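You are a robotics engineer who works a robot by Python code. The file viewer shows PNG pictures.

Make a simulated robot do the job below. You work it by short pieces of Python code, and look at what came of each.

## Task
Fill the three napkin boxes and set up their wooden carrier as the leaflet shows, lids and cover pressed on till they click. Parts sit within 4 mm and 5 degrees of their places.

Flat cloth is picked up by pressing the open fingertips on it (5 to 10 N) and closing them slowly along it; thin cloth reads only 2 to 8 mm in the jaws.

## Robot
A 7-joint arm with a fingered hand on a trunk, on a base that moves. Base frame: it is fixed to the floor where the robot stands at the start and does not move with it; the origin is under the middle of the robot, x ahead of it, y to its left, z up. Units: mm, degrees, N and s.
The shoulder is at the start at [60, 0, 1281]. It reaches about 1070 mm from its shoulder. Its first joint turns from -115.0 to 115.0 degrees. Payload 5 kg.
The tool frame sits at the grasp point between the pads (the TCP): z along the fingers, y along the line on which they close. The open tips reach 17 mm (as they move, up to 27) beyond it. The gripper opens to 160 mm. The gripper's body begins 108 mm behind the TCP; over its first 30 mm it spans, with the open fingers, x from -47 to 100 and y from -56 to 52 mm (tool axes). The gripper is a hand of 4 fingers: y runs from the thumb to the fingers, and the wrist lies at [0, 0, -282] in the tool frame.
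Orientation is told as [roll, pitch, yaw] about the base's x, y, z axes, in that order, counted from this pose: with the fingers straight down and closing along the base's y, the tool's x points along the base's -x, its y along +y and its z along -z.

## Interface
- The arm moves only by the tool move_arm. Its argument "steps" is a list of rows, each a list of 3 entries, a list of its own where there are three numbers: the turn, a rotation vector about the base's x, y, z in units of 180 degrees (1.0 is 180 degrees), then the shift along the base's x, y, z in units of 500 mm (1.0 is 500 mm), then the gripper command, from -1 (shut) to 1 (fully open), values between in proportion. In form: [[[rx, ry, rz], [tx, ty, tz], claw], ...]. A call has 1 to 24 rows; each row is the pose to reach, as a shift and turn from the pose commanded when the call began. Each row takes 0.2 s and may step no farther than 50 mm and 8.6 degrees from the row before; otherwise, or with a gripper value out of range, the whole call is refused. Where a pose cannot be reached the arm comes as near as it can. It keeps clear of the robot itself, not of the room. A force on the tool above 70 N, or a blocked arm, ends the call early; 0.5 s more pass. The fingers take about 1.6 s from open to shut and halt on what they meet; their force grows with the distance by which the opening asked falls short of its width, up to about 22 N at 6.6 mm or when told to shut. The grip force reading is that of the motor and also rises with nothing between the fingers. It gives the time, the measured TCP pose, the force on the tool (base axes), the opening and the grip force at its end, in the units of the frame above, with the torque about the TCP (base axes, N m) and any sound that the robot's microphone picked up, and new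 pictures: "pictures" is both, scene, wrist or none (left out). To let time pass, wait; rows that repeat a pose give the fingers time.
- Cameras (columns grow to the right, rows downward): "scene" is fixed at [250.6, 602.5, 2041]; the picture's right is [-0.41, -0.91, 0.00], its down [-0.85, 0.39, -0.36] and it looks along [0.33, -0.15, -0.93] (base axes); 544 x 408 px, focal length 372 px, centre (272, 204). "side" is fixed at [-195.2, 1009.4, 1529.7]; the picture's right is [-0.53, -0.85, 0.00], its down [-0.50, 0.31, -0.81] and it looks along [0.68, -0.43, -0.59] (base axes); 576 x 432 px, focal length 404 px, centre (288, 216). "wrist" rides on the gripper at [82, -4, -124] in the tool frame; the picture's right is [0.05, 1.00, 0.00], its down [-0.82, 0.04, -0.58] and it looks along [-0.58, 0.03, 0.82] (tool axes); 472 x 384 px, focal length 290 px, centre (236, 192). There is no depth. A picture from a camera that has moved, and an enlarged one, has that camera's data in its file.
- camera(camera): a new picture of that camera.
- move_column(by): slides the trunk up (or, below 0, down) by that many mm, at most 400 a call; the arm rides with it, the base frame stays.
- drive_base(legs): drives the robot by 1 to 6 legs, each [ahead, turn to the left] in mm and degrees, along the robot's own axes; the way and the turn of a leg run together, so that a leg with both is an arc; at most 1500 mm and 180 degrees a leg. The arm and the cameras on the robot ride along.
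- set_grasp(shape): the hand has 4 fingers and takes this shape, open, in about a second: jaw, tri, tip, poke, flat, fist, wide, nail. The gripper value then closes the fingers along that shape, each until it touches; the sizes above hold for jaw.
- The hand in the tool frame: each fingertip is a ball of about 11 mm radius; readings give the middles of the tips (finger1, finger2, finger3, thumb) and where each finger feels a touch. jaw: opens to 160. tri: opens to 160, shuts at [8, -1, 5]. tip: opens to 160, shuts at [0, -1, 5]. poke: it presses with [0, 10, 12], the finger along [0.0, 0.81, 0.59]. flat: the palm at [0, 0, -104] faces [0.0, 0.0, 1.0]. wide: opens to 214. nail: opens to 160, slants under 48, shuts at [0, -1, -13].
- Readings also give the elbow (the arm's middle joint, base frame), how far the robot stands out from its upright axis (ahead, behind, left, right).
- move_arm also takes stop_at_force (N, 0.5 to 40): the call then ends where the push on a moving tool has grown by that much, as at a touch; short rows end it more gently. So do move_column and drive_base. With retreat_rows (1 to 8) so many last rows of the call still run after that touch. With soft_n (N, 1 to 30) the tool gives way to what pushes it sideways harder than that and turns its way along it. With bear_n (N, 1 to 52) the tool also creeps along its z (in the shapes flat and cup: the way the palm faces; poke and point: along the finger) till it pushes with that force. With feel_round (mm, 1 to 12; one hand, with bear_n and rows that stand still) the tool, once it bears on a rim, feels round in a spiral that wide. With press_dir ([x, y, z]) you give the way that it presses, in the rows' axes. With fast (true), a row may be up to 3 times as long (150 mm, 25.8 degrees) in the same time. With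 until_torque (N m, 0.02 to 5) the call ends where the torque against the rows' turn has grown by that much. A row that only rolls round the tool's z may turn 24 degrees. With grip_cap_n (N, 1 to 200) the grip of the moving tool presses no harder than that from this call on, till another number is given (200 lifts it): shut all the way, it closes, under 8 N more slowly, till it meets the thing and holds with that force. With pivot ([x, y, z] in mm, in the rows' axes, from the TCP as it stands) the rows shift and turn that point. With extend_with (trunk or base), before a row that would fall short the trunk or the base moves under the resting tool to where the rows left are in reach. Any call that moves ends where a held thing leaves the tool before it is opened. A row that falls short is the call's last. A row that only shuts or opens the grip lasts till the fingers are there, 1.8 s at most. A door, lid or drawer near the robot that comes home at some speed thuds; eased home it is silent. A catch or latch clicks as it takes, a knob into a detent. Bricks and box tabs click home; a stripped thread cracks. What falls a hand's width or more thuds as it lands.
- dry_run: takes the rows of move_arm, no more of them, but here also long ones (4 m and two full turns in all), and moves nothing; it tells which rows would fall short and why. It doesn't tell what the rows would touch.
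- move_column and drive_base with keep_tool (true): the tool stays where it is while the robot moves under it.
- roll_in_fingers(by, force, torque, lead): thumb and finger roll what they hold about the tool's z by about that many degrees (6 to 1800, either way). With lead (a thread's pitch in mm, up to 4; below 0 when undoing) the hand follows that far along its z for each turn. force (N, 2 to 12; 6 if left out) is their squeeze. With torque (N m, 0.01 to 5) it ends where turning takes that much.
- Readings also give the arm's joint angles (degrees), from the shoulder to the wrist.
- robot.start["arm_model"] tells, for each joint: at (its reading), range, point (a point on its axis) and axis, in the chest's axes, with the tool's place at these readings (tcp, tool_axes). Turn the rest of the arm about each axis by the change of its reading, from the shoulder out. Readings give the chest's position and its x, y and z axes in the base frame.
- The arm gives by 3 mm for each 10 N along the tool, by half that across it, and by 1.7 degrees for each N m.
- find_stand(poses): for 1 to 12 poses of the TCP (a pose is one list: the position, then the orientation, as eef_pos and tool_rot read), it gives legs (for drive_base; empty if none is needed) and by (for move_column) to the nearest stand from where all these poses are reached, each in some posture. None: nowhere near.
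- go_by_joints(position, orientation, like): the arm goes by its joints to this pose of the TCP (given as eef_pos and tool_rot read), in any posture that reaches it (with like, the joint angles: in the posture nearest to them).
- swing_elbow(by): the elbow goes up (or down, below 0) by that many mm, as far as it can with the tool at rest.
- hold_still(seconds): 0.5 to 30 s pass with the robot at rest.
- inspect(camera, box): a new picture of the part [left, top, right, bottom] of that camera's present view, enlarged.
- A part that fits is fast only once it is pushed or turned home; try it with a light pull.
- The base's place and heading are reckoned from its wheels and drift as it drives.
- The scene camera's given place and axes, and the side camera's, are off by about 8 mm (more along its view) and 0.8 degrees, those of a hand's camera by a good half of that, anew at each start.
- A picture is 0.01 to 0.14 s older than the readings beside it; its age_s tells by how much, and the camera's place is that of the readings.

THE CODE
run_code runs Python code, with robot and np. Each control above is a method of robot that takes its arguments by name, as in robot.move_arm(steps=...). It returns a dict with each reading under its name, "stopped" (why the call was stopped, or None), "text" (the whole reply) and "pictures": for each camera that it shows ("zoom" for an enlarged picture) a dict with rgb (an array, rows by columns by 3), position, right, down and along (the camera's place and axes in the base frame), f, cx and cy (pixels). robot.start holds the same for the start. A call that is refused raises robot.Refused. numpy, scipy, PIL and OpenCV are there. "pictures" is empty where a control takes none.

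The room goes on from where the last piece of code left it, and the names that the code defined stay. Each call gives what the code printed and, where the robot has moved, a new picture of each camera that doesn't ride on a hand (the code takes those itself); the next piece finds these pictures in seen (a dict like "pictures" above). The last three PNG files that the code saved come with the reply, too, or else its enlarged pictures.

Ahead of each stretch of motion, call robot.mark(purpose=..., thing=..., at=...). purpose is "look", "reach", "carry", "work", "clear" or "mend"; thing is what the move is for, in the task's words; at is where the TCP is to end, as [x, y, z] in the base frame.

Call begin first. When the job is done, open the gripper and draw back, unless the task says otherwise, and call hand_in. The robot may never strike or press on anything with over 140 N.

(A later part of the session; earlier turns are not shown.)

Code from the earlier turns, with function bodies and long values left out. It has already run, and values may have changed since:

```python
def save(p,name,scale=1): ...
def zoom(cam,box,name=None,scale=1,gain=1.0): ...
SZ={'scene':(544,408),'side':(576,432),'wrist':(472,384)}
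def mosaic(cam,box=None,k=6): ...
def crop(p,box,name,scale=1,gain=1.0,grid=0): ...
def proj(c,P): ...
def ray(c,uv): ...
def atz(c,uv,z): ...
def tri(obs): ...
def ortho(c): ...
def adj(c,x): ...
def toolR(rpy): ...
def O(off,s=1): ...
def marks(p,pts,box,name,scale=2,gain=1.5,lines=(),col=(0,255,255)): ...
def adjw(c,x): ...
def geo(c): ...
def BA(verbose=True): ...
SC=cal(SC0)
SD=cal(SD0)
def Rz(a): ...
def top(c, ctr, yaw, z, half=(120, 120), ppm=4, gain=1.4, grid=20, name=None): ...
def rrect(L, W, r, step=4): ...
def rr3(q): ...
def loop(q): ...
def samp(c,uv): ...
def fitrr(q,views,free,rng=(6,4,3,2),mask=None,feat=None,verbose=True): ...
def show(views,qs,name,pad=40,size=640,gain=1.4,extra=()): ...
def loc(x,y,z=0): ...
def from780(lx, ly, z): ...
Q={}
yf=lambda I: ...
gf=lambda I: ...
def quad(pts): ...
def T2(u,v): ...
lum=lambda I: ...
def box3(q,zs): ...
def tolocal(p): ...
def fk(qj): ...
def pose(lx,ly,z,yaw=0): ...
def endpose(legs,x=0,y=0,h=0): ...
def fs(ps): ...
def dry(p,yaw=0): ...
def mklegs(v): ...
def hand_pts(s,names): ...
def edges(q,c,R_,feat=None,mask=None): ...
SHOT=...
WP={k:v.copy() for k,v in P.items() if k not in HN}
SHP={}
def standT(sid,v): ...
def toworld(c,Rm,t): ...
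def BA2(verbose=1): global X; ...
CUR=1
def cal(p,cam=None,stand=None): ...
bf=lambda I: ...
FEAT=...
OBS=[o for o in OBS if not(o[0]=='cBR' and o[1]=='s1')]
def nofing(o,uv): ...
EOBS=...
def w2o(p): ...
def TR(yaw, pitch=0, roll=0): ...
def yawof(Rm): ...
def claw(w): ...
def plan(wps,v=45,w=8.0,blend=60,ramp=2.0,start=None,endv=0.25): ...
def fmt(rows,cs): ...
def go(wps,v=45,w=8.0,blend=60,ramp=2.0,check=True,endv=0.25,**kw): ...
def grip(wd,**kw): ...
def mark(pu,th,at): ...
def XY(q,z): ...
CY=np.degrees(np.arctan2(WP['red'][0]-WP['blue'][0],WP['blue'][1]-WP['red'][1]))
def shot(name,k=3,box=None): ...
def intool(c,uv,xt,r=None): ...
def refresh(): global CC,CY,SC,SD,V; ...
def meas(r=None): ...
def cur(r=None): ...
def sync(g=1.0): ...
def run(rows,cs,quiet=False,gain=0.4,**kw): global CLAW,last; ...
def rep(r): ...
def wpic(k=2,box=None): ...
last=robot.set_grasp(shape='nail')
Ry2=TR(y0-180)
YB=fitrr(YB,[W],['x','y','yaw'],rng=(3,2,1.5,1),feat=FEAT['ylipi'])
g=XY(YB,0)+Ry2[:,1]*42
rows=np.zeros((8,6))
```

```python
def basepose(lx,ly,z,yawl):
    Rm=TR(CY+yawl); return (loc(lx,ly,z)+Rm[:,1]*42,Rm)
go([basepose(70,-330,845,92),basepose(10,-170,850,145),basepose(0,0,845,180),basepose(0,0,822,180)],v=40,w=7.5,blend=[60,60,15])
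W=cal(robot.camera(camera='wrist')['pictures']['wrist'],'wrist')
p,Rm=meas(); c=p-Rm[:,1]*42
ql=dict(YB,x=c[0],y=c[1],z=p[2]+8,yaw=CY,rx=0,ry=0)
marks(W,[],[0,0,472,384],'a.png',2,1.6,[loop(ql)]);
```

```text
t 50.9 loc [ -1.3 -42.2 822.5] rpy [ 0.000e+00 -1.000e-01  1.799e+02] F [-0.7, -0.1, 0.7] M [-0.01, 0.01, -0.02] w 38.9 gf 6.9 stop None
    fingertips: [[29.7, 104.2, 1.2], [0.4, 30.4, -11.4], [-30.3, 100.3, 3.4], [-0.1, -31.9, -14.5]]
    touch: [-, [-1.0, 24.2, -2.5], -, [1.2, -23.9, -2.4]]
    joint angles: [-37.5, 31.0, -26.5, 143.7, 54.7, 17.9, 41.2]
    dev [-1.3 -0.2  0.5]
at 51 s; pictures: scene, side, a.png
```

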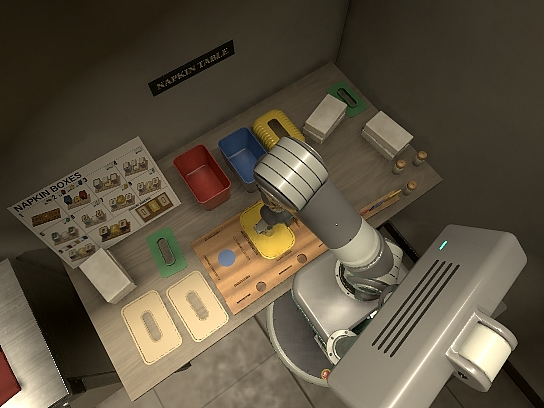

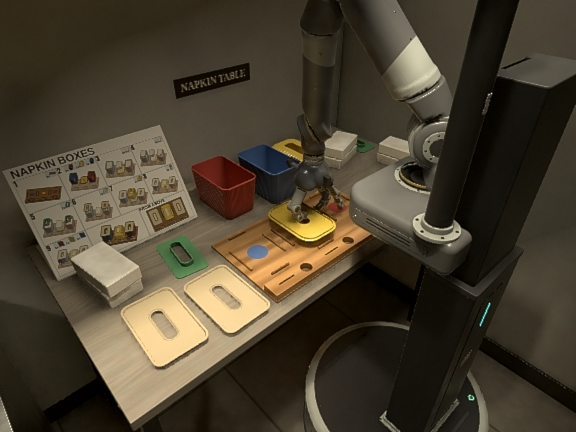

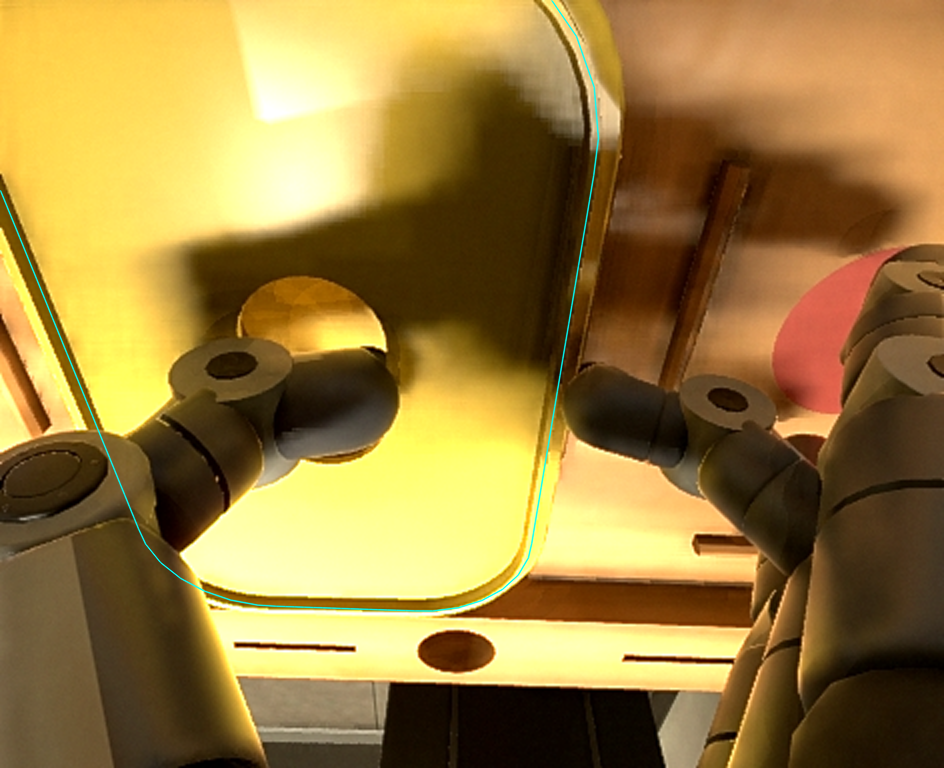

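```python
def mos(cam,ctr,half=130,k=6):
    c0={'scene':SC,'side':SD}[cam]
    h=half if np.ndim(half) else (half,half,half*.4)
    cs=np.array([ctr+Rz(CY)@[a*h[0],b*h[1],c*h[2]] for a in(-1,1) for b in(-1,1) for c in(-1,1)])
    uv=proj(c0,cs)/6
    W_,H_=SZ[cam]
    return cal(mosaic(cam,[max(uv[:,0].min(),0),max(uv[:,1].min(),0),min(uv[:,0].max(),W_),min(uv[:,1].max(),H_)],k))
def both(ctr,half=130): return [mos('scene',np.array(ctr,float),half),mos('side',np.array(ctr,float),half)]
def lrep(q,n=''):
    print(n,'local',tolocal(XY(q,q['z'])).round(1),'yaw',round((q['yaw']-CY+90)%180-90,2),'tilt',round(q.get('rx',0),1),round(q.get('ry',0),1))
V3=both(XY(ql,ql['z']),(110,80,20)); W=wpic(3)
qa=fitrr(ql,V3,['x','y','z','yaw','rx','ry'],rng=(3,2,1.5,1),feat=FEAT['ylipi']); lrep(qa,'fixed')
qb=fitrr(ql,[W],['x','y','z','yaw','rx','ry'],rng=(3,2,1.5,1),feat=FEAT['ylipi']); lrep(qb,'wrist')
show(V3,[qa],'a.png',size=700,gain=1); marks(W,[WP['h2']],[0,0,1416,1152],'b.png',0.7,1.1,[loop(qb)]);
```

```text
{'x': 597.2, 'y': 450.7, 'z': 831.2, 'yaw': 9.7, 'L': 183.5, 'W': 118.7, 'r': 34.3, 'rx': 0.9, 'ry': 0.1} med 0.07 in 0.93
fixed local [ -1.9  -1.  831.2] yaw -0.08 tilt 0.9 0.1
{'x': 597.0, 'y': 453.0, 'z': 831.5, 'yaw': 9.7, 'L': 183.5, 'W': 118.7, 'r': 34.3, 'rx': 0.8, 'ry': -0.2} med 0.01 in 1.0
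wrist local [ -1.7   1.3 831.5] yaw -0.09 tilt 0.8 -0.2
at 51 s; pictures: a.png, b.png
```

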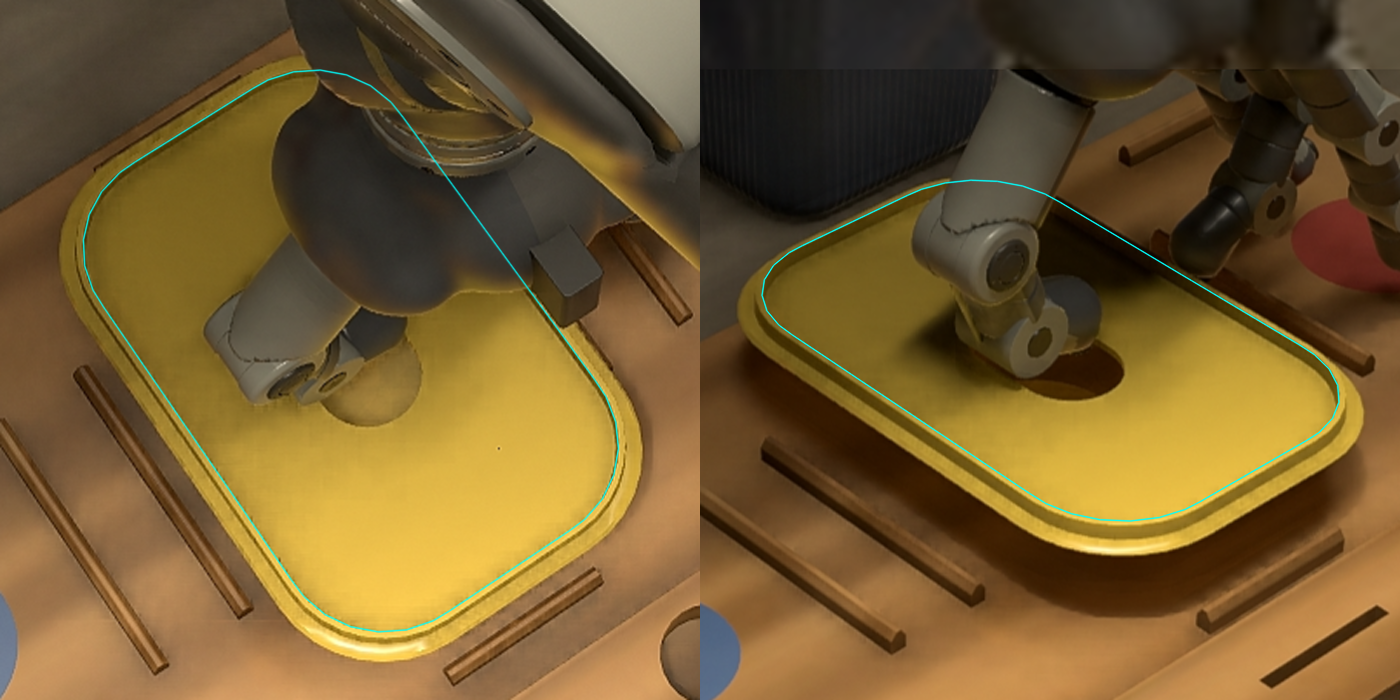

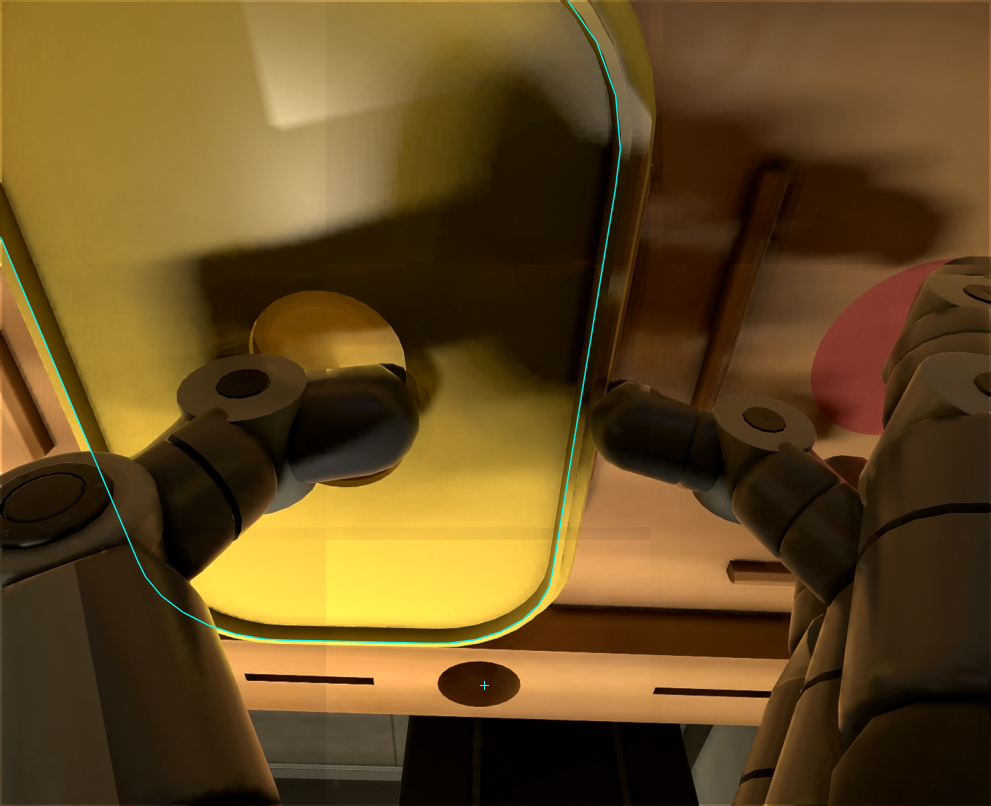

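```python
SHOT['s3']=dict(stand=CUR,pos=np.array(last['eef_pos']),R=toolR(last['tool_rot']),w=geo(mosaic('wrist',[0,0,1,1],3)))
SHP['yb3']=(qa,['x','y','z','yaw','rx','ry'])
EOBS.append(('yb3','sc')+edges(qa,V3[0],1,FEAT['ylipi'],lambda o,uv:(o[:,1]>0)|(o[:,0]<-60)))
EOBS.append(('yb3','sd')+edges(qa,V3[1],1,FEAT['ylipi'],lambda o,uv:(o[:,1]>0)|(o[:,0]<-60)))
EOBS.append(('yb3','s3')+edges(qb,W,1,FEAT['ylipi'],lambda o,uv:uv[:,0]>400))
OBS.append(('h2','s3','w',np.array([479,684])/.7))
BA2(); refresh(); lrep(qa)
p,Rm=cur(); d=loc(0,1.3,0)-XY(qa,0)
go([(p+d+[0,0,-14],None),(np.r_[(p+d)[:2],795.5],None)],v=7,stop_at_force=12,blend=5)
```

```text
cost 36.4
[[0.26, -3.67, 3.41, -0.24, 0.07, -0.29], [1.02, -2.86, -1.39, -0.56, -0.39, -0.54], [-1.98, -1.03, -3.53, 0.29, -0.12, -0.21]]
sd [3.18, 2.39, 2.37, 0.09, 0.12, 0.21, 4.1, 2.99, 2.05, 0.06, 0.08, 0.2, 0.98, 0.92, 1.0, 0.17, 0.22, 0.17]
stand 1 [ 1.61 -0.96  0.27] [1.55 1.67 0.17]
s0 [-0.01  0.02 -0.11 -0.06 -0.18  0.  ]
s1 [ 0.14  0.03  0.42  0.06  0.11 -0.01]
s2 [-0.2   0.24 -0.26  0.03  0.02 -0.  ]
s3 [ 0.04 -0.29  0.03 -0.    0.    0.01]
[('tBR', 's0', 'sd', [-1.2, 1.8]), ('tBR', 's0', 'w', [-2.9, -1.0]), ('tip1', 's0', 'sc', [1.3, -2.1]), ('tip1', 's0', 'sd', [-2.0, -1.5]), ('tip1', 's0', 'w', [-1.9, -4.8]), ('tip2', 's0', 'sc', [2.2, -2.3]), ('tip2', 's0', 'w', [-0.5, -2.7]), ('tip3', 's0', 'sc', [1.3, -2.1]), ('tip3', 's0', 'sd', [-3.0, -0.0]), ('tip3', 's0', 'w', [-2.0, -2.4]), ('tipT', 's0', 'w', [-1.7, -1.9]), ('k1', 's1', 'sc', [-1.0, 2.9]), ('blue', 'sc', 104, 0.11), ('blue', 'sd', 104, 0.1), ('ylipi', 'sc', 99, 0.12), ('ylipi', 'sd', 60, 0.12), ('yhole', 'sc', 104, 0.16), ('yhole', 'sd', 104, 0.21), ('blue', 's1', 44, 0.15), ('ylipi', 's1', 31, 0.06), ('yhole', 's1', 34, 0.07), ('ylipi', 's2', 56, 0.05), ('yhole',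 's2', 104, 0.1), ('yb3', 'sc', 66, 0.14), ('yb3', 'sd', 58, 0.02), ('yb3', 's3', 34, 0.05)]
{'blue': [571.1, 615.6, 791.7], 'yel': [599.1, 453.2, 791.7], 'red': [627.0, 290.7, 791.7], 'tFR': [511.3, -231.6, 779.2]}
 local [-2.100e+00 -8.000e-01  8.312e+02] yaw -0.08 tilt 0.9 0.1
t 52.7 loc [  1.2 -40.3 800.6] rpy [   1.    -0.3 -179.9] F [0.6, 0.1, 3.2] M [-0.44, -0.02, 0.14] w 38.9 gf 7.0 stop stopped in row 6: the force on the tool changed by as much as was asked; the commanded pose now lies on the row's line, as far along as the tool got
    fingertips: [[29.7, 104.2, 1.2], [0.4, 30.4, -11.4], [-30.0, 102.0, 2.1], [-0.1, -31.9, -14.5]]
    touch: [[29.4, 104.0, 10.8], [-0.9, 24.1, -2.1], [-30.1, 101.8, 10.3], [0.8, -23.9, -1.9]]
    joint angles: [-34.5, 34.6, -22.0, 142.3, 59.9, 14.6, 38.9]
    dev [-0.1  0.6  0. ]
at 53 s; pictures: scene, side, 472_zoom.png
```

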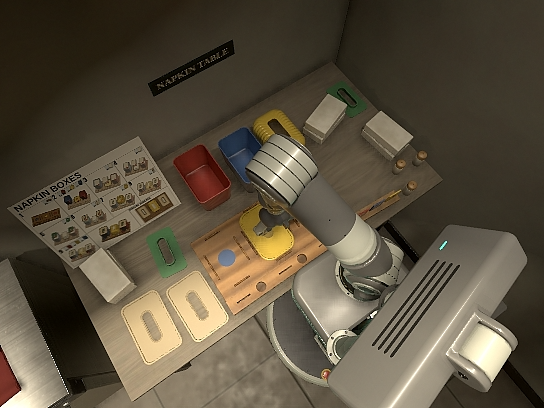

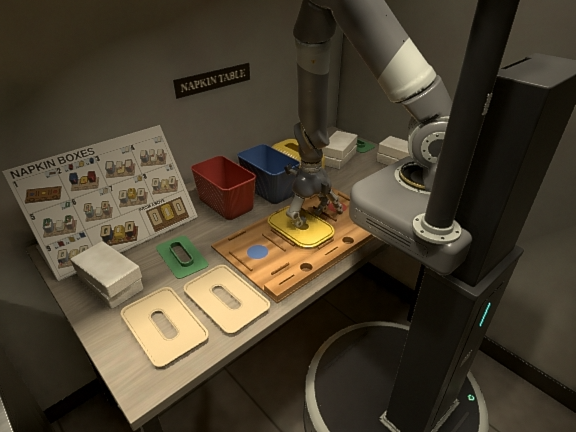

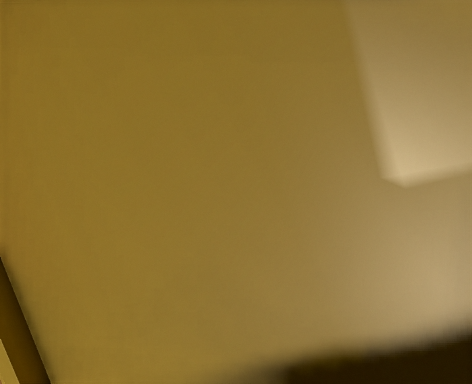

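```python
V3=both(loc(0,0,805),(110,80,20))
qa2=fitrr(dict(qa,x=qa['x']+d[0],y=qa['y']+d[1],z=809),V3,['x','y','z','yaw','rx','ry'],rng=(3,2,1.5,1),feat=FEAT['ylipi']); lrep(qa2,'fixed')
show(V3,[qa2],'a.png',size=700,gain=1);
```

```text
{'x': 599.0, 'y': 453.7, 'z': 809.1, 'yaw': 9.7, 'L': 183.5, 'W': 118.7, 'r': 34.3, 'rx': -0.3, 'ry': 0.2} med 0.07 in 0.97
fixed local [-0.000e+00  5.000e-01  8.091e+02] yaw -0.1 tilt -0.3 0.2
at 53 s; pictures: a.png
```

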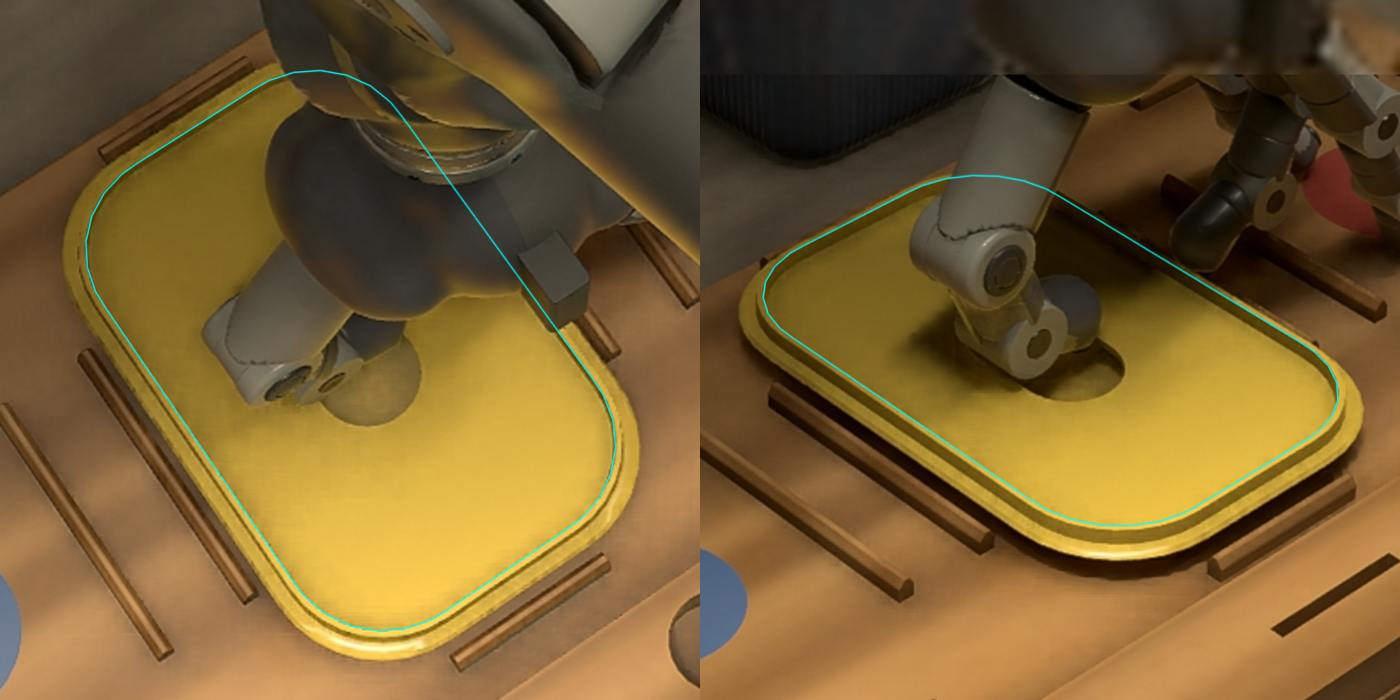

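```python
rows=np.zeros((4,6)); rows[:,2]=[-2,-3.5,-3.5,-3.5]
run(rows,[claw(33),claw(48),claw(48),claw(48)])
q=Q['red']; Rr=TR(q['yaw']+180)
mark('reach','red box',XY(q,880))
p,Rm=cur()
go([(p+[0,0,60],None),(loc(60,0,945),None),(XY(q,950),Rr)],blend=[40,70])
last=robot.set_grasp(shape='jaw'); CLAW=1.0; rep(last)
V3=both(loc(0,0,800),(110,80,20))
YBP=fitrr(dict(qa2,z=800.5),V3,['x','y','z','yaw','rx','ry'],rng=(3,2,1.5,1),feat=FEAT['ylipi']); lrep(YBP,'base')
show(V3,[YBP],'a.png',size=600,gain=1)
WR4=shot('s4',3); W=cal(WR4)
marks(W,[],[0,0,1416,1152],'b.png',0.7,1.4,[loop(Q['red']),loop(Q['blue']),loop(YBP)]);
```

```text
t 54.0 loc [ 1.000e-01 -4.020e+01  7.981e+02] rpy [ 1.0e+00 -1.0e-01  1.8e+02] F [0.3, 1.7, 6.7] M [-0.62, -0.04, -0.03] w 48.0 gf 0.0 stop None
    mean force: [0.21, 2.02, 7.2]
    fingertips: [[30.4, 108.4, -1.0], [-0.5, 33.6, -11.9], [-29.9, 107.3, -0.5], [0.4, -37.4, -13.5]]
    touch: [[30.8, 108.3, 7.6], [5.7, 31.9, -0.9], [-29.3, 106.8, 7.5], -]
    joint angles: [-33.1, 34.7, -20.5, 142.3, 61.5, 13.6, 37.8]
    dev [-1.1  0.4  1. ]
t 56.7 loc [268.8  82.6 949.2] rpy [-2.000e-01  1.000e-01 -1.796e+02] F [0.7, -0.5, -0.3] M [0.04, 0.03, 0.01] w 48.7 gf 0.0 stop None
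    fingertips: [[29.7, 125.3, -14.5], [-0.3, 35.2, -11.9], [-30.2, 124.6, -14.8], [0.4, -37.4, -13.5]]
    joint angles: [-47.1, 46.1, -42.6, 89.7, 16.5, 68.3, 64.7]
    dev [-0.  -0.7 -0.8]
t 57.6 loc [268.5  83.1 948.8] rpy [  -0.3    0.2 -179.5] F [0.5, -0.2, -0.7] M [0.01, 0.0, 0.01] w 158.1 gf 0.1 stop None
    fingertips: [[30.1, 92.2, 6.6], [-0.1, 86.4, 7.2], [-29.6, 91.7, 6.6], [-0.3, -87.8, 6.3]]
    joint angles: [-47.2, 46.0, -42.6, 89.9, 16.7, 68.0, 64.7]
{'x': 598.5, 'y': 453.7, 'z': 800.2, 'yaw': 9.5, 'L': 183.5, 'W': 118.7, 'r': 34.3, 'rx': -0.0, 'ry': 0.0} med 0.02 in 0.99
base local [-5.000e-01  6.000e-01  8.002e+02] yaw -0.3 tilt -0.0 0.0
at 58 s; pictures: scene, side, a.png, b.png
```

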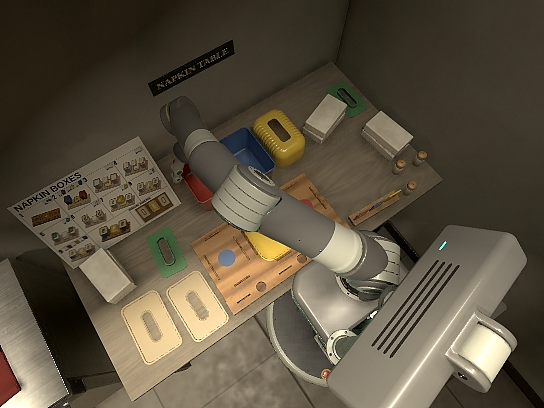

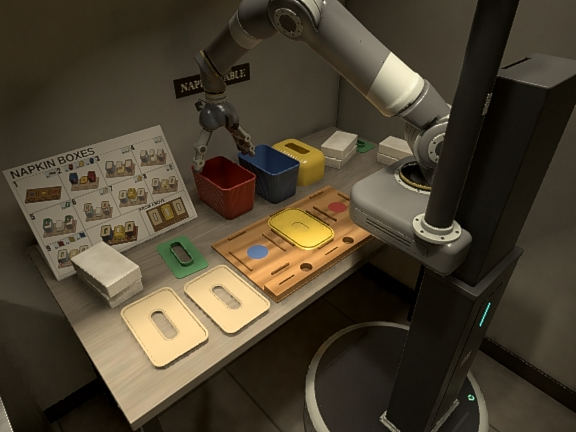

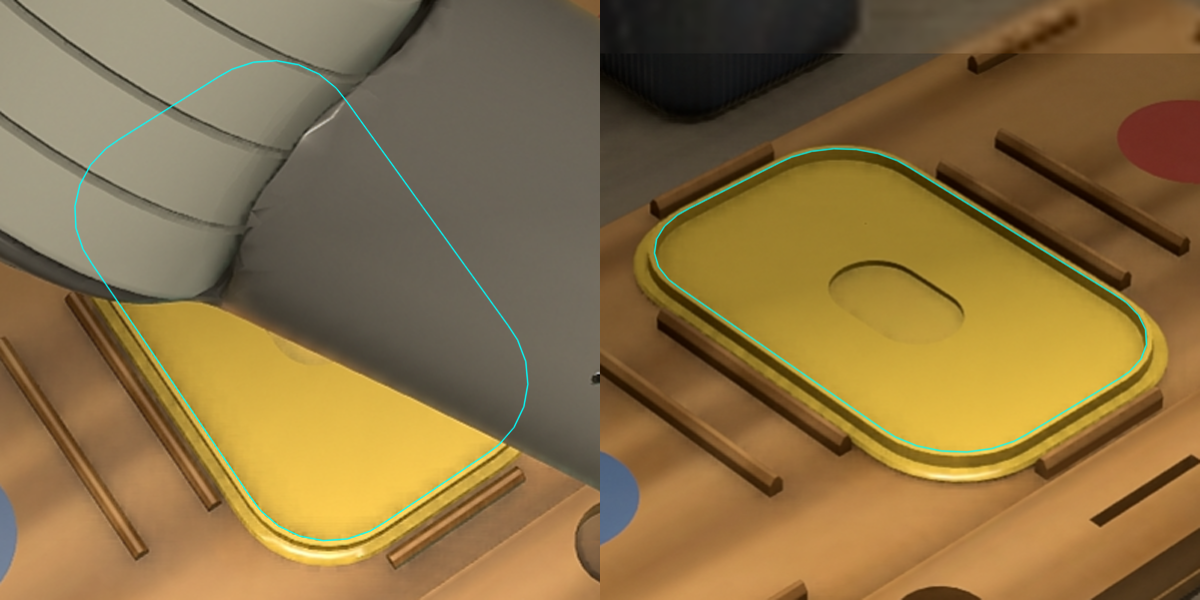

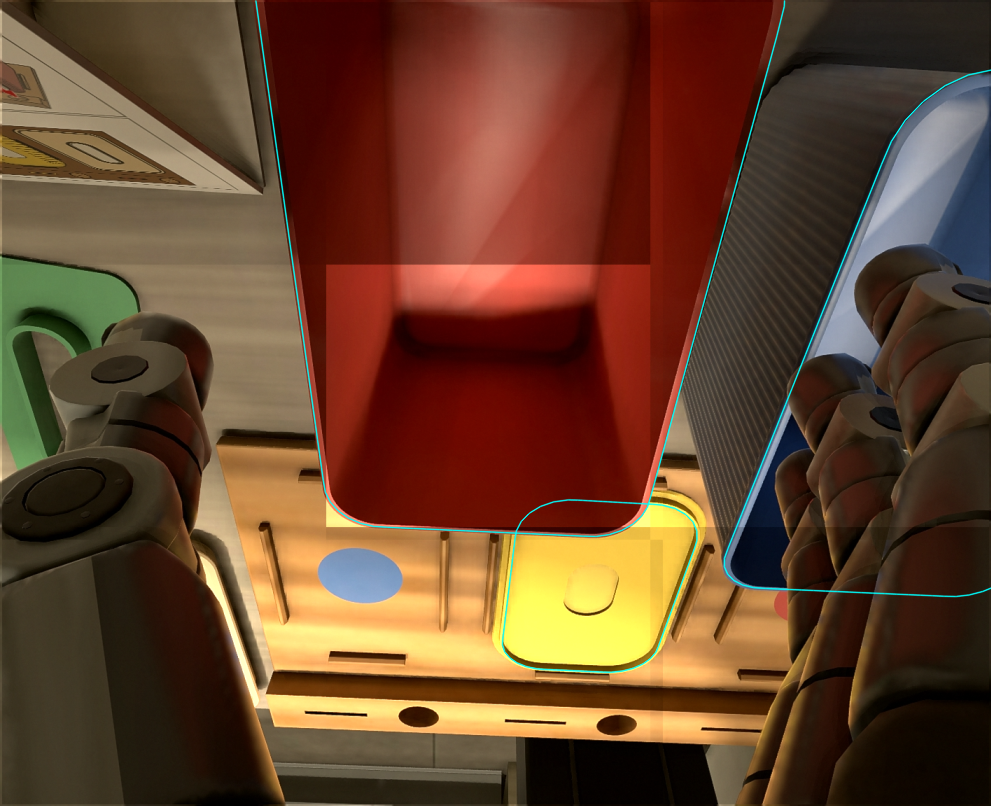

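```python
go([(XY(q,925),Rr,136),(XY(q,884),Rr)],v=20,ramp=3,blend=5)
run(np.zeros((3,6)),[-1]*3,grip_cap_n=15)
```

```text
t 59.5 loc [267.9  83.2 884.6] rpy [  -0.3    0.2 -179.5] F [0.0, 0.1, 0.0] M [0.02, -0.01, 0.02] w 135.3 gf 0.1 stop None
    fingertips: [[29.2, 79.1, 7.1], [0.5, 78.9, 6.6], [-30.0, 78.7, 6.4], [-0.2, -80.9, 2.8]]
    joint angles: [-46.0, 51.8, -40.5, 90.6, 23.5, 61.7, 63.9]
    dev [-0.9 -0.1  0.6]
t 61.0 loc [269.1  84.7 884.8] rpy [  -0.2    0.2 -179.5] F [-0.5, 0.3, -0.2] M [0.0, -0.02, -0.03] w 119.0 gf 15.1 stop None
    mean force: [0.23, 0.01, -0.01]
    fingertips: [[29.8, 70.6, 7.3], [0.9, 68.7, 5.2], [-30.2, 68.6, 6.1], [-0.1, -72.1, 3.8]]
    touch: [[30.0, 60.9, 6.1], [0.5, 61.2, 6.4], [-30.3, 61.4, 5.9], [-0.7, -63.3, -20.1]]
    joint angles: [-46.0, 51.9, -40.5, 90.5, 23.5, 61.7, 63.9]
    dev [0.6 1.5 0.6]
at 61 s; pictures: scene, side
```

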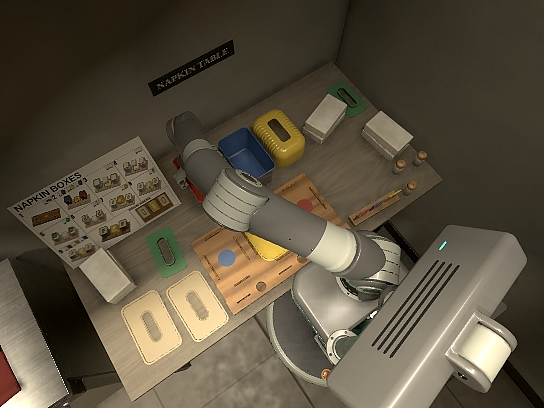

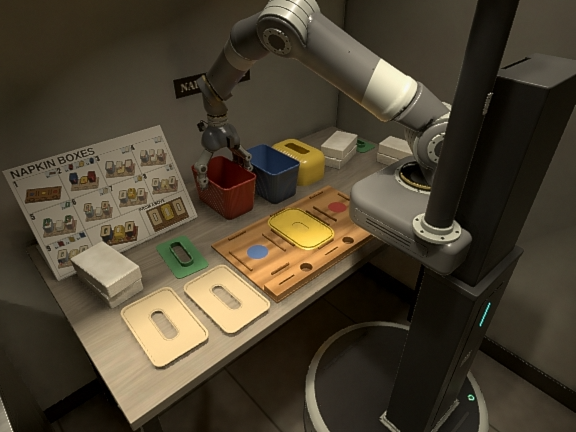

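```python
mark('carry','red box',loc(0,-165,896))
p,Rm=cur(); R180=TR(CY+180)
go([(p+[0,0,45],None),(loc(10,80,932),R180),(loc(0,-165,928),None),(loc(0,-165,914),None)],v=42,blend=[30,70,10])
def inhand(q0,Vs,feat,free=('x','y','z','yaw','rx','ry'),rng=(5,3,2,1.5),mask=None,n=''):
    q=fitrr(dict(dict(rx=0,ry=0),**q0),Vs,list(free),rng=rng,feat=feat,mask=mask,verbose=True); lrep(q,n); return q
c=loc(0,-165,934)
V3=both(c,(110,75,20)); W=wpic(3)
q0=dict(Q['red'],x=c[0],y=c[1],z=c[2],yaw=CY)
qa=inhand(q0,V3,FEAT['red'],n='fixed'); qb=inhand(q0,[W],FEAT['red'],n='wrist')
show(V3,[qa],'a.png',size=600,gain=1.3); marks(W,[WP['h3']],[0,0,1416,1152],'b.png',0.7,1.3,[loop(qb)]);
```

```text
t 64.4 loc [  -1.3 -164.4  913.8] rpy [-3.0e-01  1.0e-01  1.8e+02] F [0.3, -0.1, -1.5] M [0.0, -0.01, 0.04] w 118.7 gf 15.0 stop None
    fingertips: [[29.8, 70.6, 7.3], [0.9, 68.7, 5.2], [-30.2, 68.6, 6.1], [-0.1, -72.1, 3.8]]
    touch: [[29.3, 61.1, 5.5], [-0.1, 60.4, 5.9], [-29.8, 61.8, 6.6], [0.3, -63.4, -20.1]]
    joint angles: [-39.6, 17.9, -53.4, 144.3, 23.3, 32.9, 40.3]
    dev [-1.3  0.6 -0.2]
{'rx': 0.4, 'ry': 0.5, 'x': 627.2, 'y': 290.6, 'z': 932.9, 'yaw': 9.5, 'L': 200.3, 'W': 125.8, 'r': 20.4} med 0.07 in 0.95
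fixed local [ 1.000e-01 -1.650e+02  9.329e+02] yaw -0.28 tilt 0.4 0.5
{'rx': 0.6, 'ry': 0.1, 'x': 625.5, 'y': 290.1, 'z': 934.1, 'yaw': 9.6, 'L': 200.3, 'W': 125.8, 'r': 20.4} med 0.03 in 0.97
wrist local [  -1.7 -165.2  934.1] yaw -0.18 tilt 0.6 0.1
at 64 s; pictures: scene, side, a.png, b.png
```

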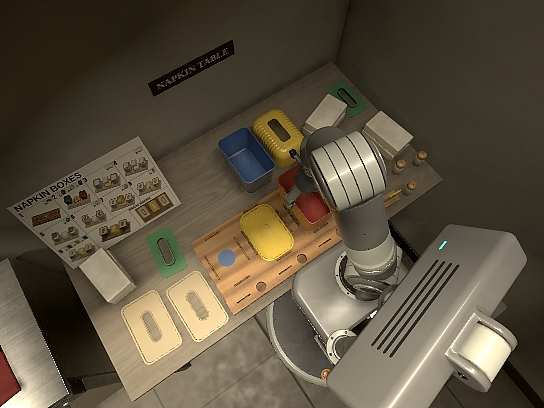

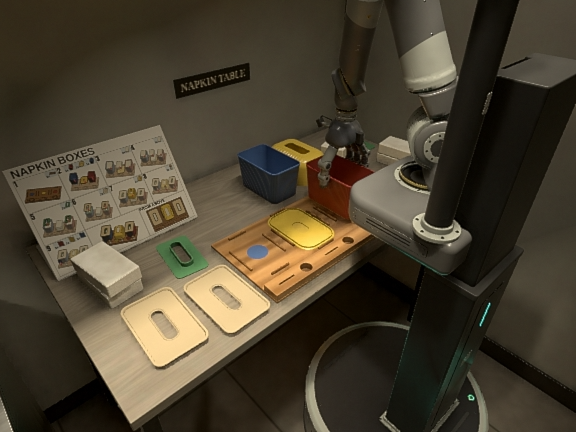

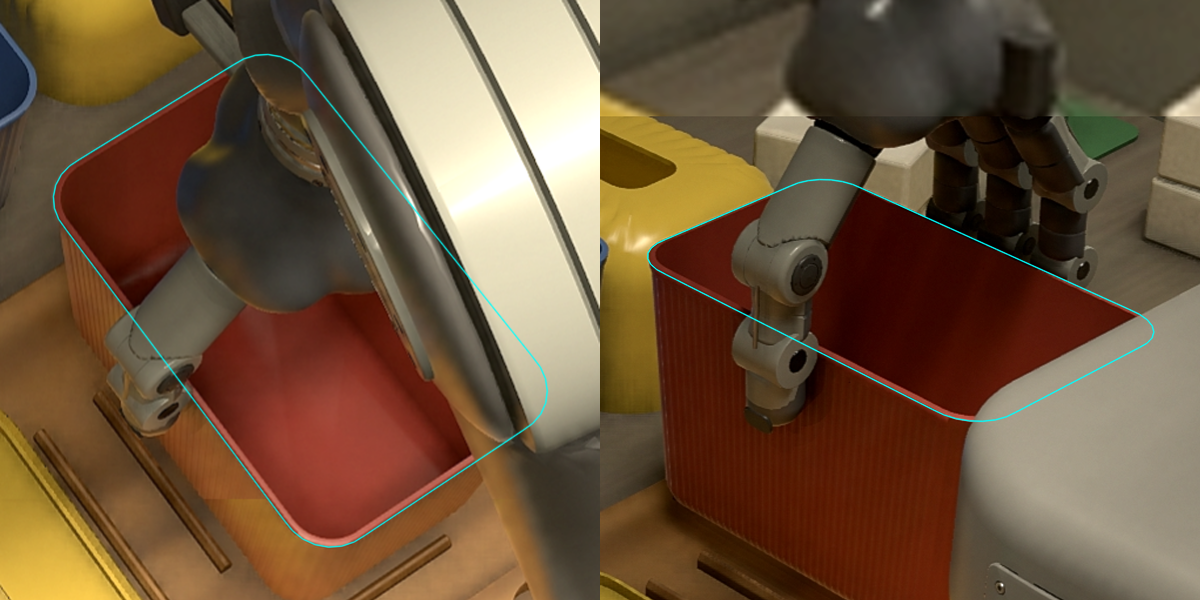

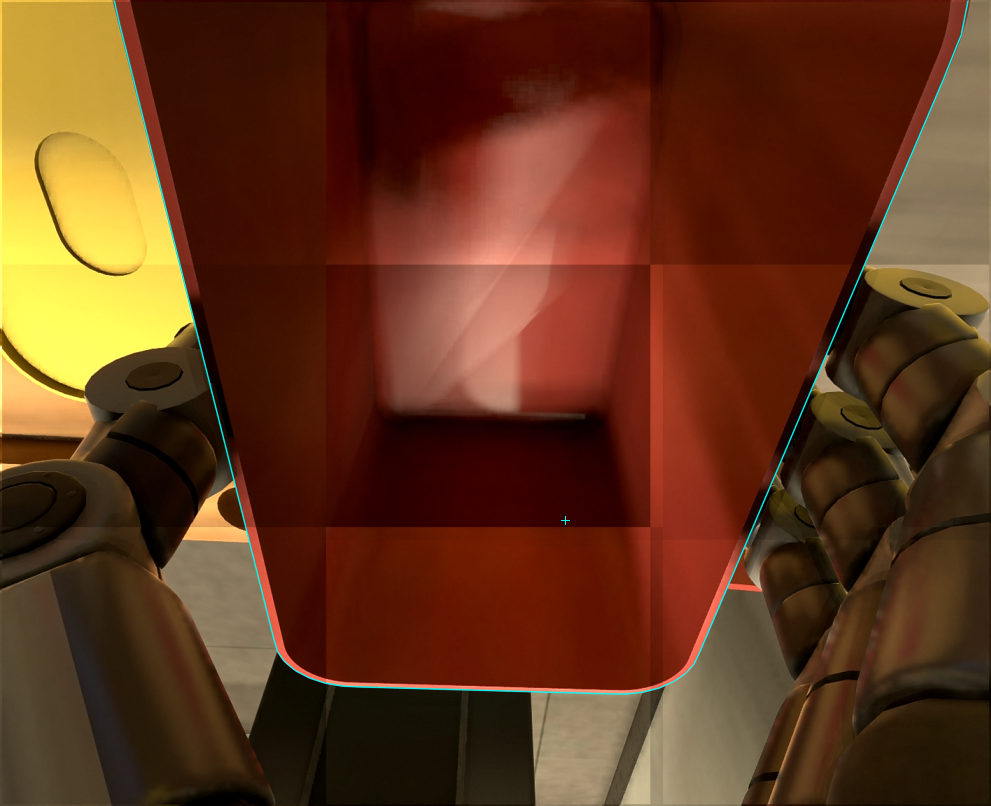

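```python
p,Rm=cur(); d=Rz(CY)@[1.2,-0.8,0]
go([(p+d+[0,0,-8],TR(CY+180.2)),(np.r_[(p+d)[:2],892],None)],v=4.5,stop_at_force=4,blend=3,ramp=1)
```

```text
t 66.3 loc [   1.1 -166.2  896.6] rpy [ -0.2   0.2 180. ] F [0.1, -0.2, -0.9] M [-0.03, 0.0, -0.02] w 118.4 gf 15.1 stop stopped in row 7: the force on the tool changed by as much as was asked; the commanded pose now lies on the row's line, as far along as the tool got
    fingertips: [[29.8, 70.6, 7.3], [0.9, 68.7, 5.2], [-30.2, 68.6, 6.1], [-0.1, -72.1, 3.8]]
    touch: [[30.4, 60.3, 5.7], [0.0, 60.9, 6.0], [-29.6, 61.3, 5.0], [-0.8, -63.1, -19.5]]
    joint angles: [-34.7, 20.8, -48.2, 144.3, 29.5, 30.2, 36.1]
    dev [ 0.4 -0.6  0. ]
at 66 s; pictures: scene, side
```

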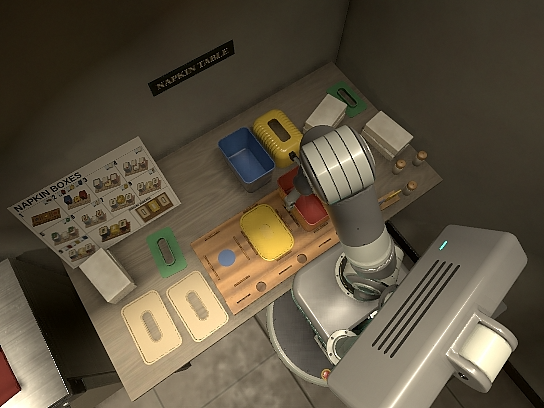

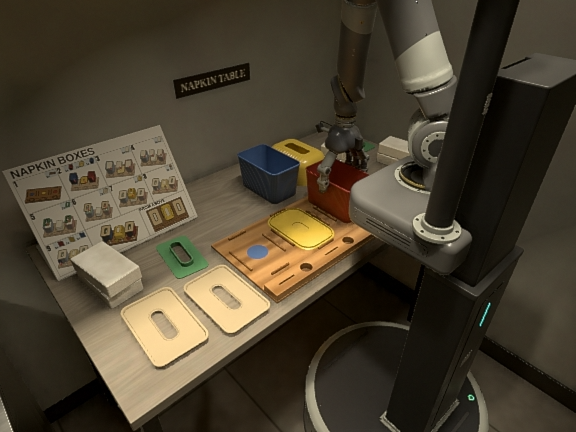

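```python
mark('clear','red box',loc(0,-165,955))
grip(137,quiet=True)
q=Q['blue']; Rb=TR(q['yaw']+180); p,Rm=cur()
mark('reach','blue box',XY(q,885))
go([(np.r_[p[:2],962],None),(XY(q,955),Rb),(XY(q,885),None)],v=42,blend=[22,22],ramp=2.5)
W=wpic(3); qb=inhand(q,[W],bf,free=('x','y','yaw'),n='blue wrist'); lrep(q,'blue prior')
```

```text
t 70.5 loc [243.6 -80.6 883.7] rpy [-2.000e-01  1.000e-01  1.799e+02] F [0.3, 0.0, 0.5] M [0.05, 0.0, 0.02] w 136.2 gf 0.1 stop None
    fingertips: [[29.7, 79.0, 6.2], [-0.5, 79.5, 6.0], [-30.0, 78.2, 5.8], [0.2, -82.3, 3.7]]
    joint angles: [-34.2, 46.4, -41.6, 102.3, 26.3, 55.4, 47.3]
    dev [ 1.4 -0.3 -1.3]
{'rx': 0.0, 'ry': 0.0, 'x': 847.3, 'y': 416.0, 'z': 903.4, 'yaw': 10.3, 'L': 199.7, 'W': 125.8, 'r': 20.6} med 0.11 in 0.85
blue wrist local [238.2 -78.7 903.4] yaw 0.56 tilt 0 0
blue prior local [242.2 -80.2 903.4] yaw 0.28 tilt 0 0
at 70 s; pictures: scene, side, 557_zoom.png, 558_zoom.png, 559_zoom.png
```

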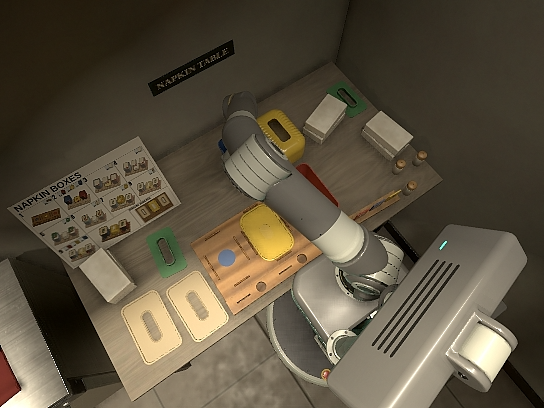

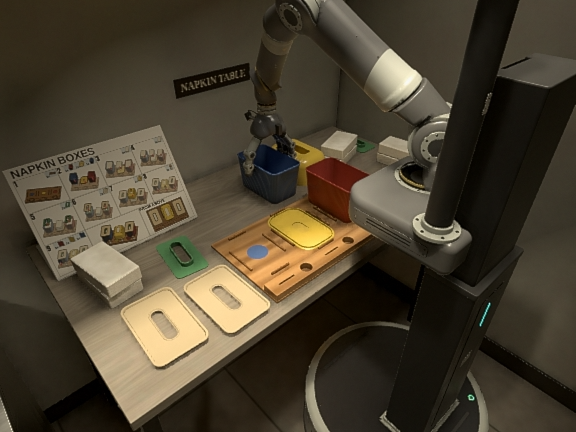

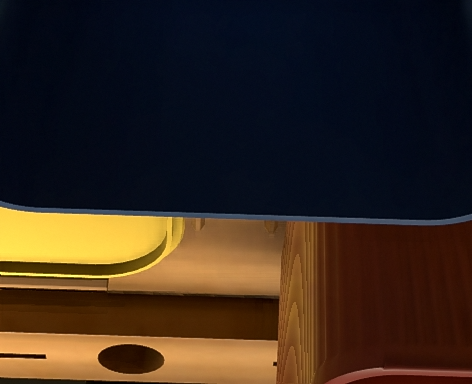

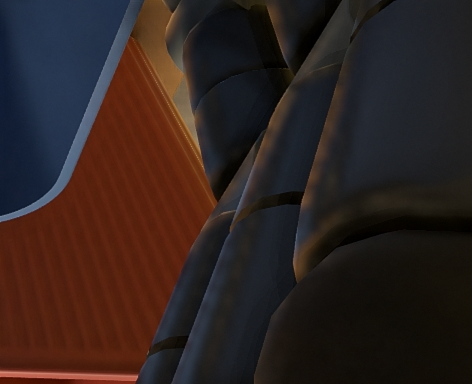

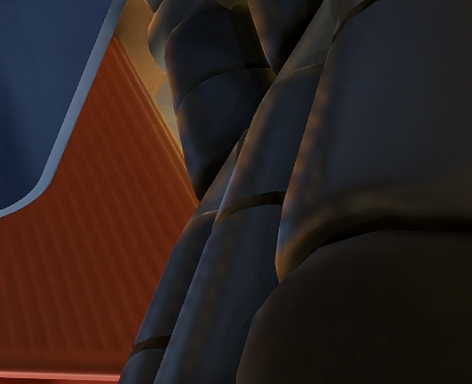

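```python
run(np.zeros((2,6)),[-1]*2,grip_cap_n=15)
mark('carry','blue box',loc(0,165,896))
p,Rm=cur()
go([(p+[0,0,42],None),(loc(190,60,930),R180),(loc(0,165,928),None),(loc(0,165,913),None)],v=42,blend=[25,100,10])
c=loc(0,165,933)
V3=both(c,(110,75,20)); W=wpic(3)
q0=dict(Q['blue'],x=c[0],y=c[1],z=c[2],yaw=CY)
qa=inhand(q0,V3,bf,n='fixed'); qb=inhand(q0,[W],bf,n='wrist')
c=loc(0,-165,916); V4=both(c,(110,75,20))
RED=inhand(dict(Q['red'],x=c[0],y=c[1],z=c[2],yaw=CY),V4,FEAT['red'],free=('x','y','z','yaw'),n='red')
show(V3,[qa],'a.png',size=500,gain=1.3); show(V4,[RED],'b.png',size=500,gain=1.3);
```

```text
t 72.0 loc [242.6 -79.1 884.9] rpy [ -0.2   0.2 180. ] F [-0.2, -0.2, 0.0] M [-0.05, 0.0, -0.01] w 118.2 gf 14.9 stop None
    mean force: [0.12, -0.02, -0.11]
    fingertips: [[29.6, 68.6, 6.7], [0.1, 69.2, 5.7], [-29.9, 68.4, 6.1], [0.6, -73.4, 3.9]]
    touch: [[28.6, 60.4, 5.2], [0.7, 60.8, 6.1], [-29.8, 61.3, 5.7], [0.1, -63.1, -20.5]]
    joint angles: [-34.3, 46.4, -41.7, 102.4, 26.3, 55.2, 47.4]
    dev [-0.2  1.3  0.4]
t 74.9 loc [ -1.4 164.2 913.6] rpy [ 1.000e-01 -4.000e-01 -1.797e+02] F [-0.1, -0.3, -1.6] M [-0.01, -0.04, -0.02] w 117.7 gf 14.9 stop None
    fingertips: [[29.6, 68.6, 6.7], [0.1, 69.2, 5.7], [-29.9, 68.4, 6.1], [0.6, -73.4, 3.9]]
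    touch: [[30.3, 59.9, 5.7], [0.3, 60.7, 6.2], [-30.2, 59.1, 5.1], [-0.5, -63.1, -20.6]]
    joint angles: [-84.9, 29.6, -49.0, 128.2, 26.0, 44.0, 86.4]
    dev [-1.4 -0.8  0.6]
{'rx': 0.4, 'ry': 0.5, 'x': 571.1, 'y': 616.7, 'z': 933.0, 'yaw': 10.0, 'L': 199.7, 'W': 125.8, 'r': 20.6} med 0.13 in 0.78
fixed local [2.000e-01 1.659e+02 9.330e+02] yaw 0.2 tilt 0.4 0.5
{'rx': 0.5, 'ry': 0.5, 'x': 568.8, 'y': 616.7, 'z': 933.9, 'yaw': 9.9, 'L': 199.7, 'W': 125.8, 'r': 20.6} med 0.03 in 0.97
wrist local [ -2.1 166.3 933.9] yaw 0.16 tilt 0.5 0.5
{'rx': 0.0, 'ry': 0.0, 'x': 628.7, 'y': 289.8, 'z': 915.3, 'yaw': 9.6, 'L': 200.3, 'W': 125.8, 'r': 20.4} med 0.13 in 1.0
red local [   1.4 -166.1  915.3] yaw -0.19 tilt 0 0
at 75 s; pictures: scene, side, a.png, b.png
```

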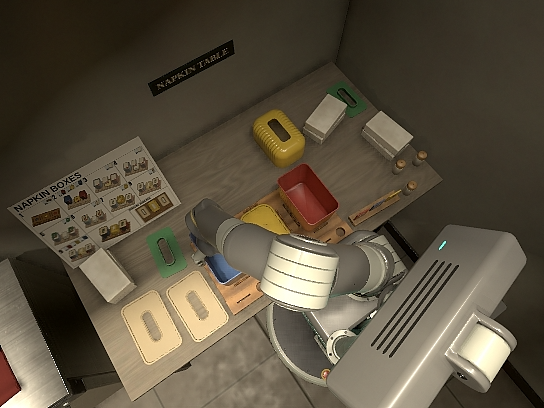

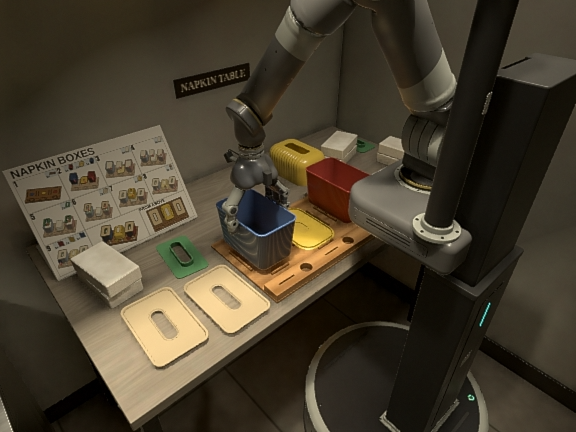

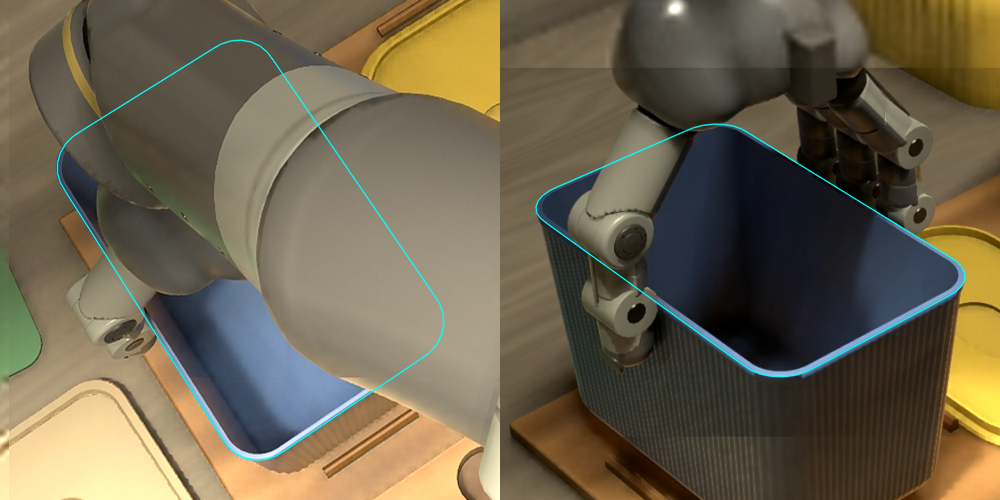

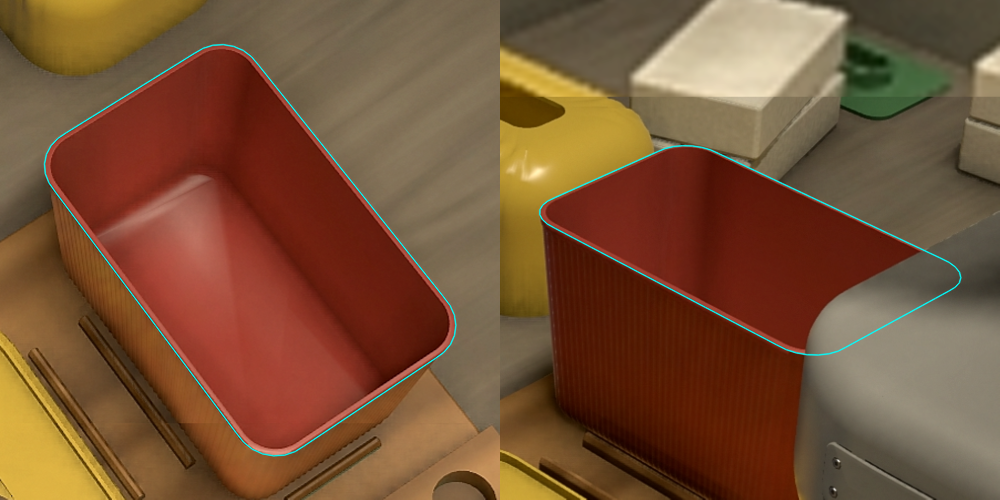

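```python
p,Rm=cur(); d=Rz(CY)@[0.3,-1.2,0]
go([(p+d+[0,0,-8],None),(np.r_[(p+d)[:2],892],None)],v=4.5,stop_at_force=4,blend=3,ramp=1)
if last['stopped'] and meas()[0][2]<898.5:
    mark('clear','blue box',loc(0,165,960))
    grip(137)
```

```text
t 76.6 loc [-6.000e-01  1.640e+02  8.954e+02] rpy [ 1.000e-01 -3.000e-01 -1.796e+02] F [0.2, -0.8, -0.2] M [-0.04, -0.06, -0.02] w 117.6 gf 14.6 stop stopped in row 6: the force on the tool changed by as much as was asked; the commanded pose now lies on the row's line, as far along as the tool got
    fingertips: [[29.6, 68.6, 6.7], [0.1, 69.2, 5.7], [-29.9, 68.4, 6.1], [0.6, -73.4, 3.9]]
    touch: [[30.1, 59.6, 6.2], [0.2, 59.9, 5.8], [-30.0, 60.1, 4.9], [0.2, -62.9, -21.2]]
    joint angles: [-82.4, 31.5, -46.4, 128.4, 29.4, 41.7, 84.6]
    dev [-0.4  0.6 -0. ]
t 77.9 loc [-7.000e-01  1.643e+02  8.953e+02] rpy [   0.    -0.4 -179.6] F [0.4, -0.1, -0.3] M [0.0, -0.03, -0.02] w 133.6 gf 0.1 stop None
    mean force: [-0.04, -0.11, 0.07]
    fingertips: [[29.7, 79.2, 7.5], [-0.1, 78.8, 6.4], [-29.7, 79.1, 5.9], [0.5, -81.2, 4.2]]
    joint angles: [-82.2, 31.5, -46.2, 128.4, 29.5, 41.8, 84.4]
    dev [-0.3  0.6 -0.1]
at 78 s; pictures: scene, side
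```

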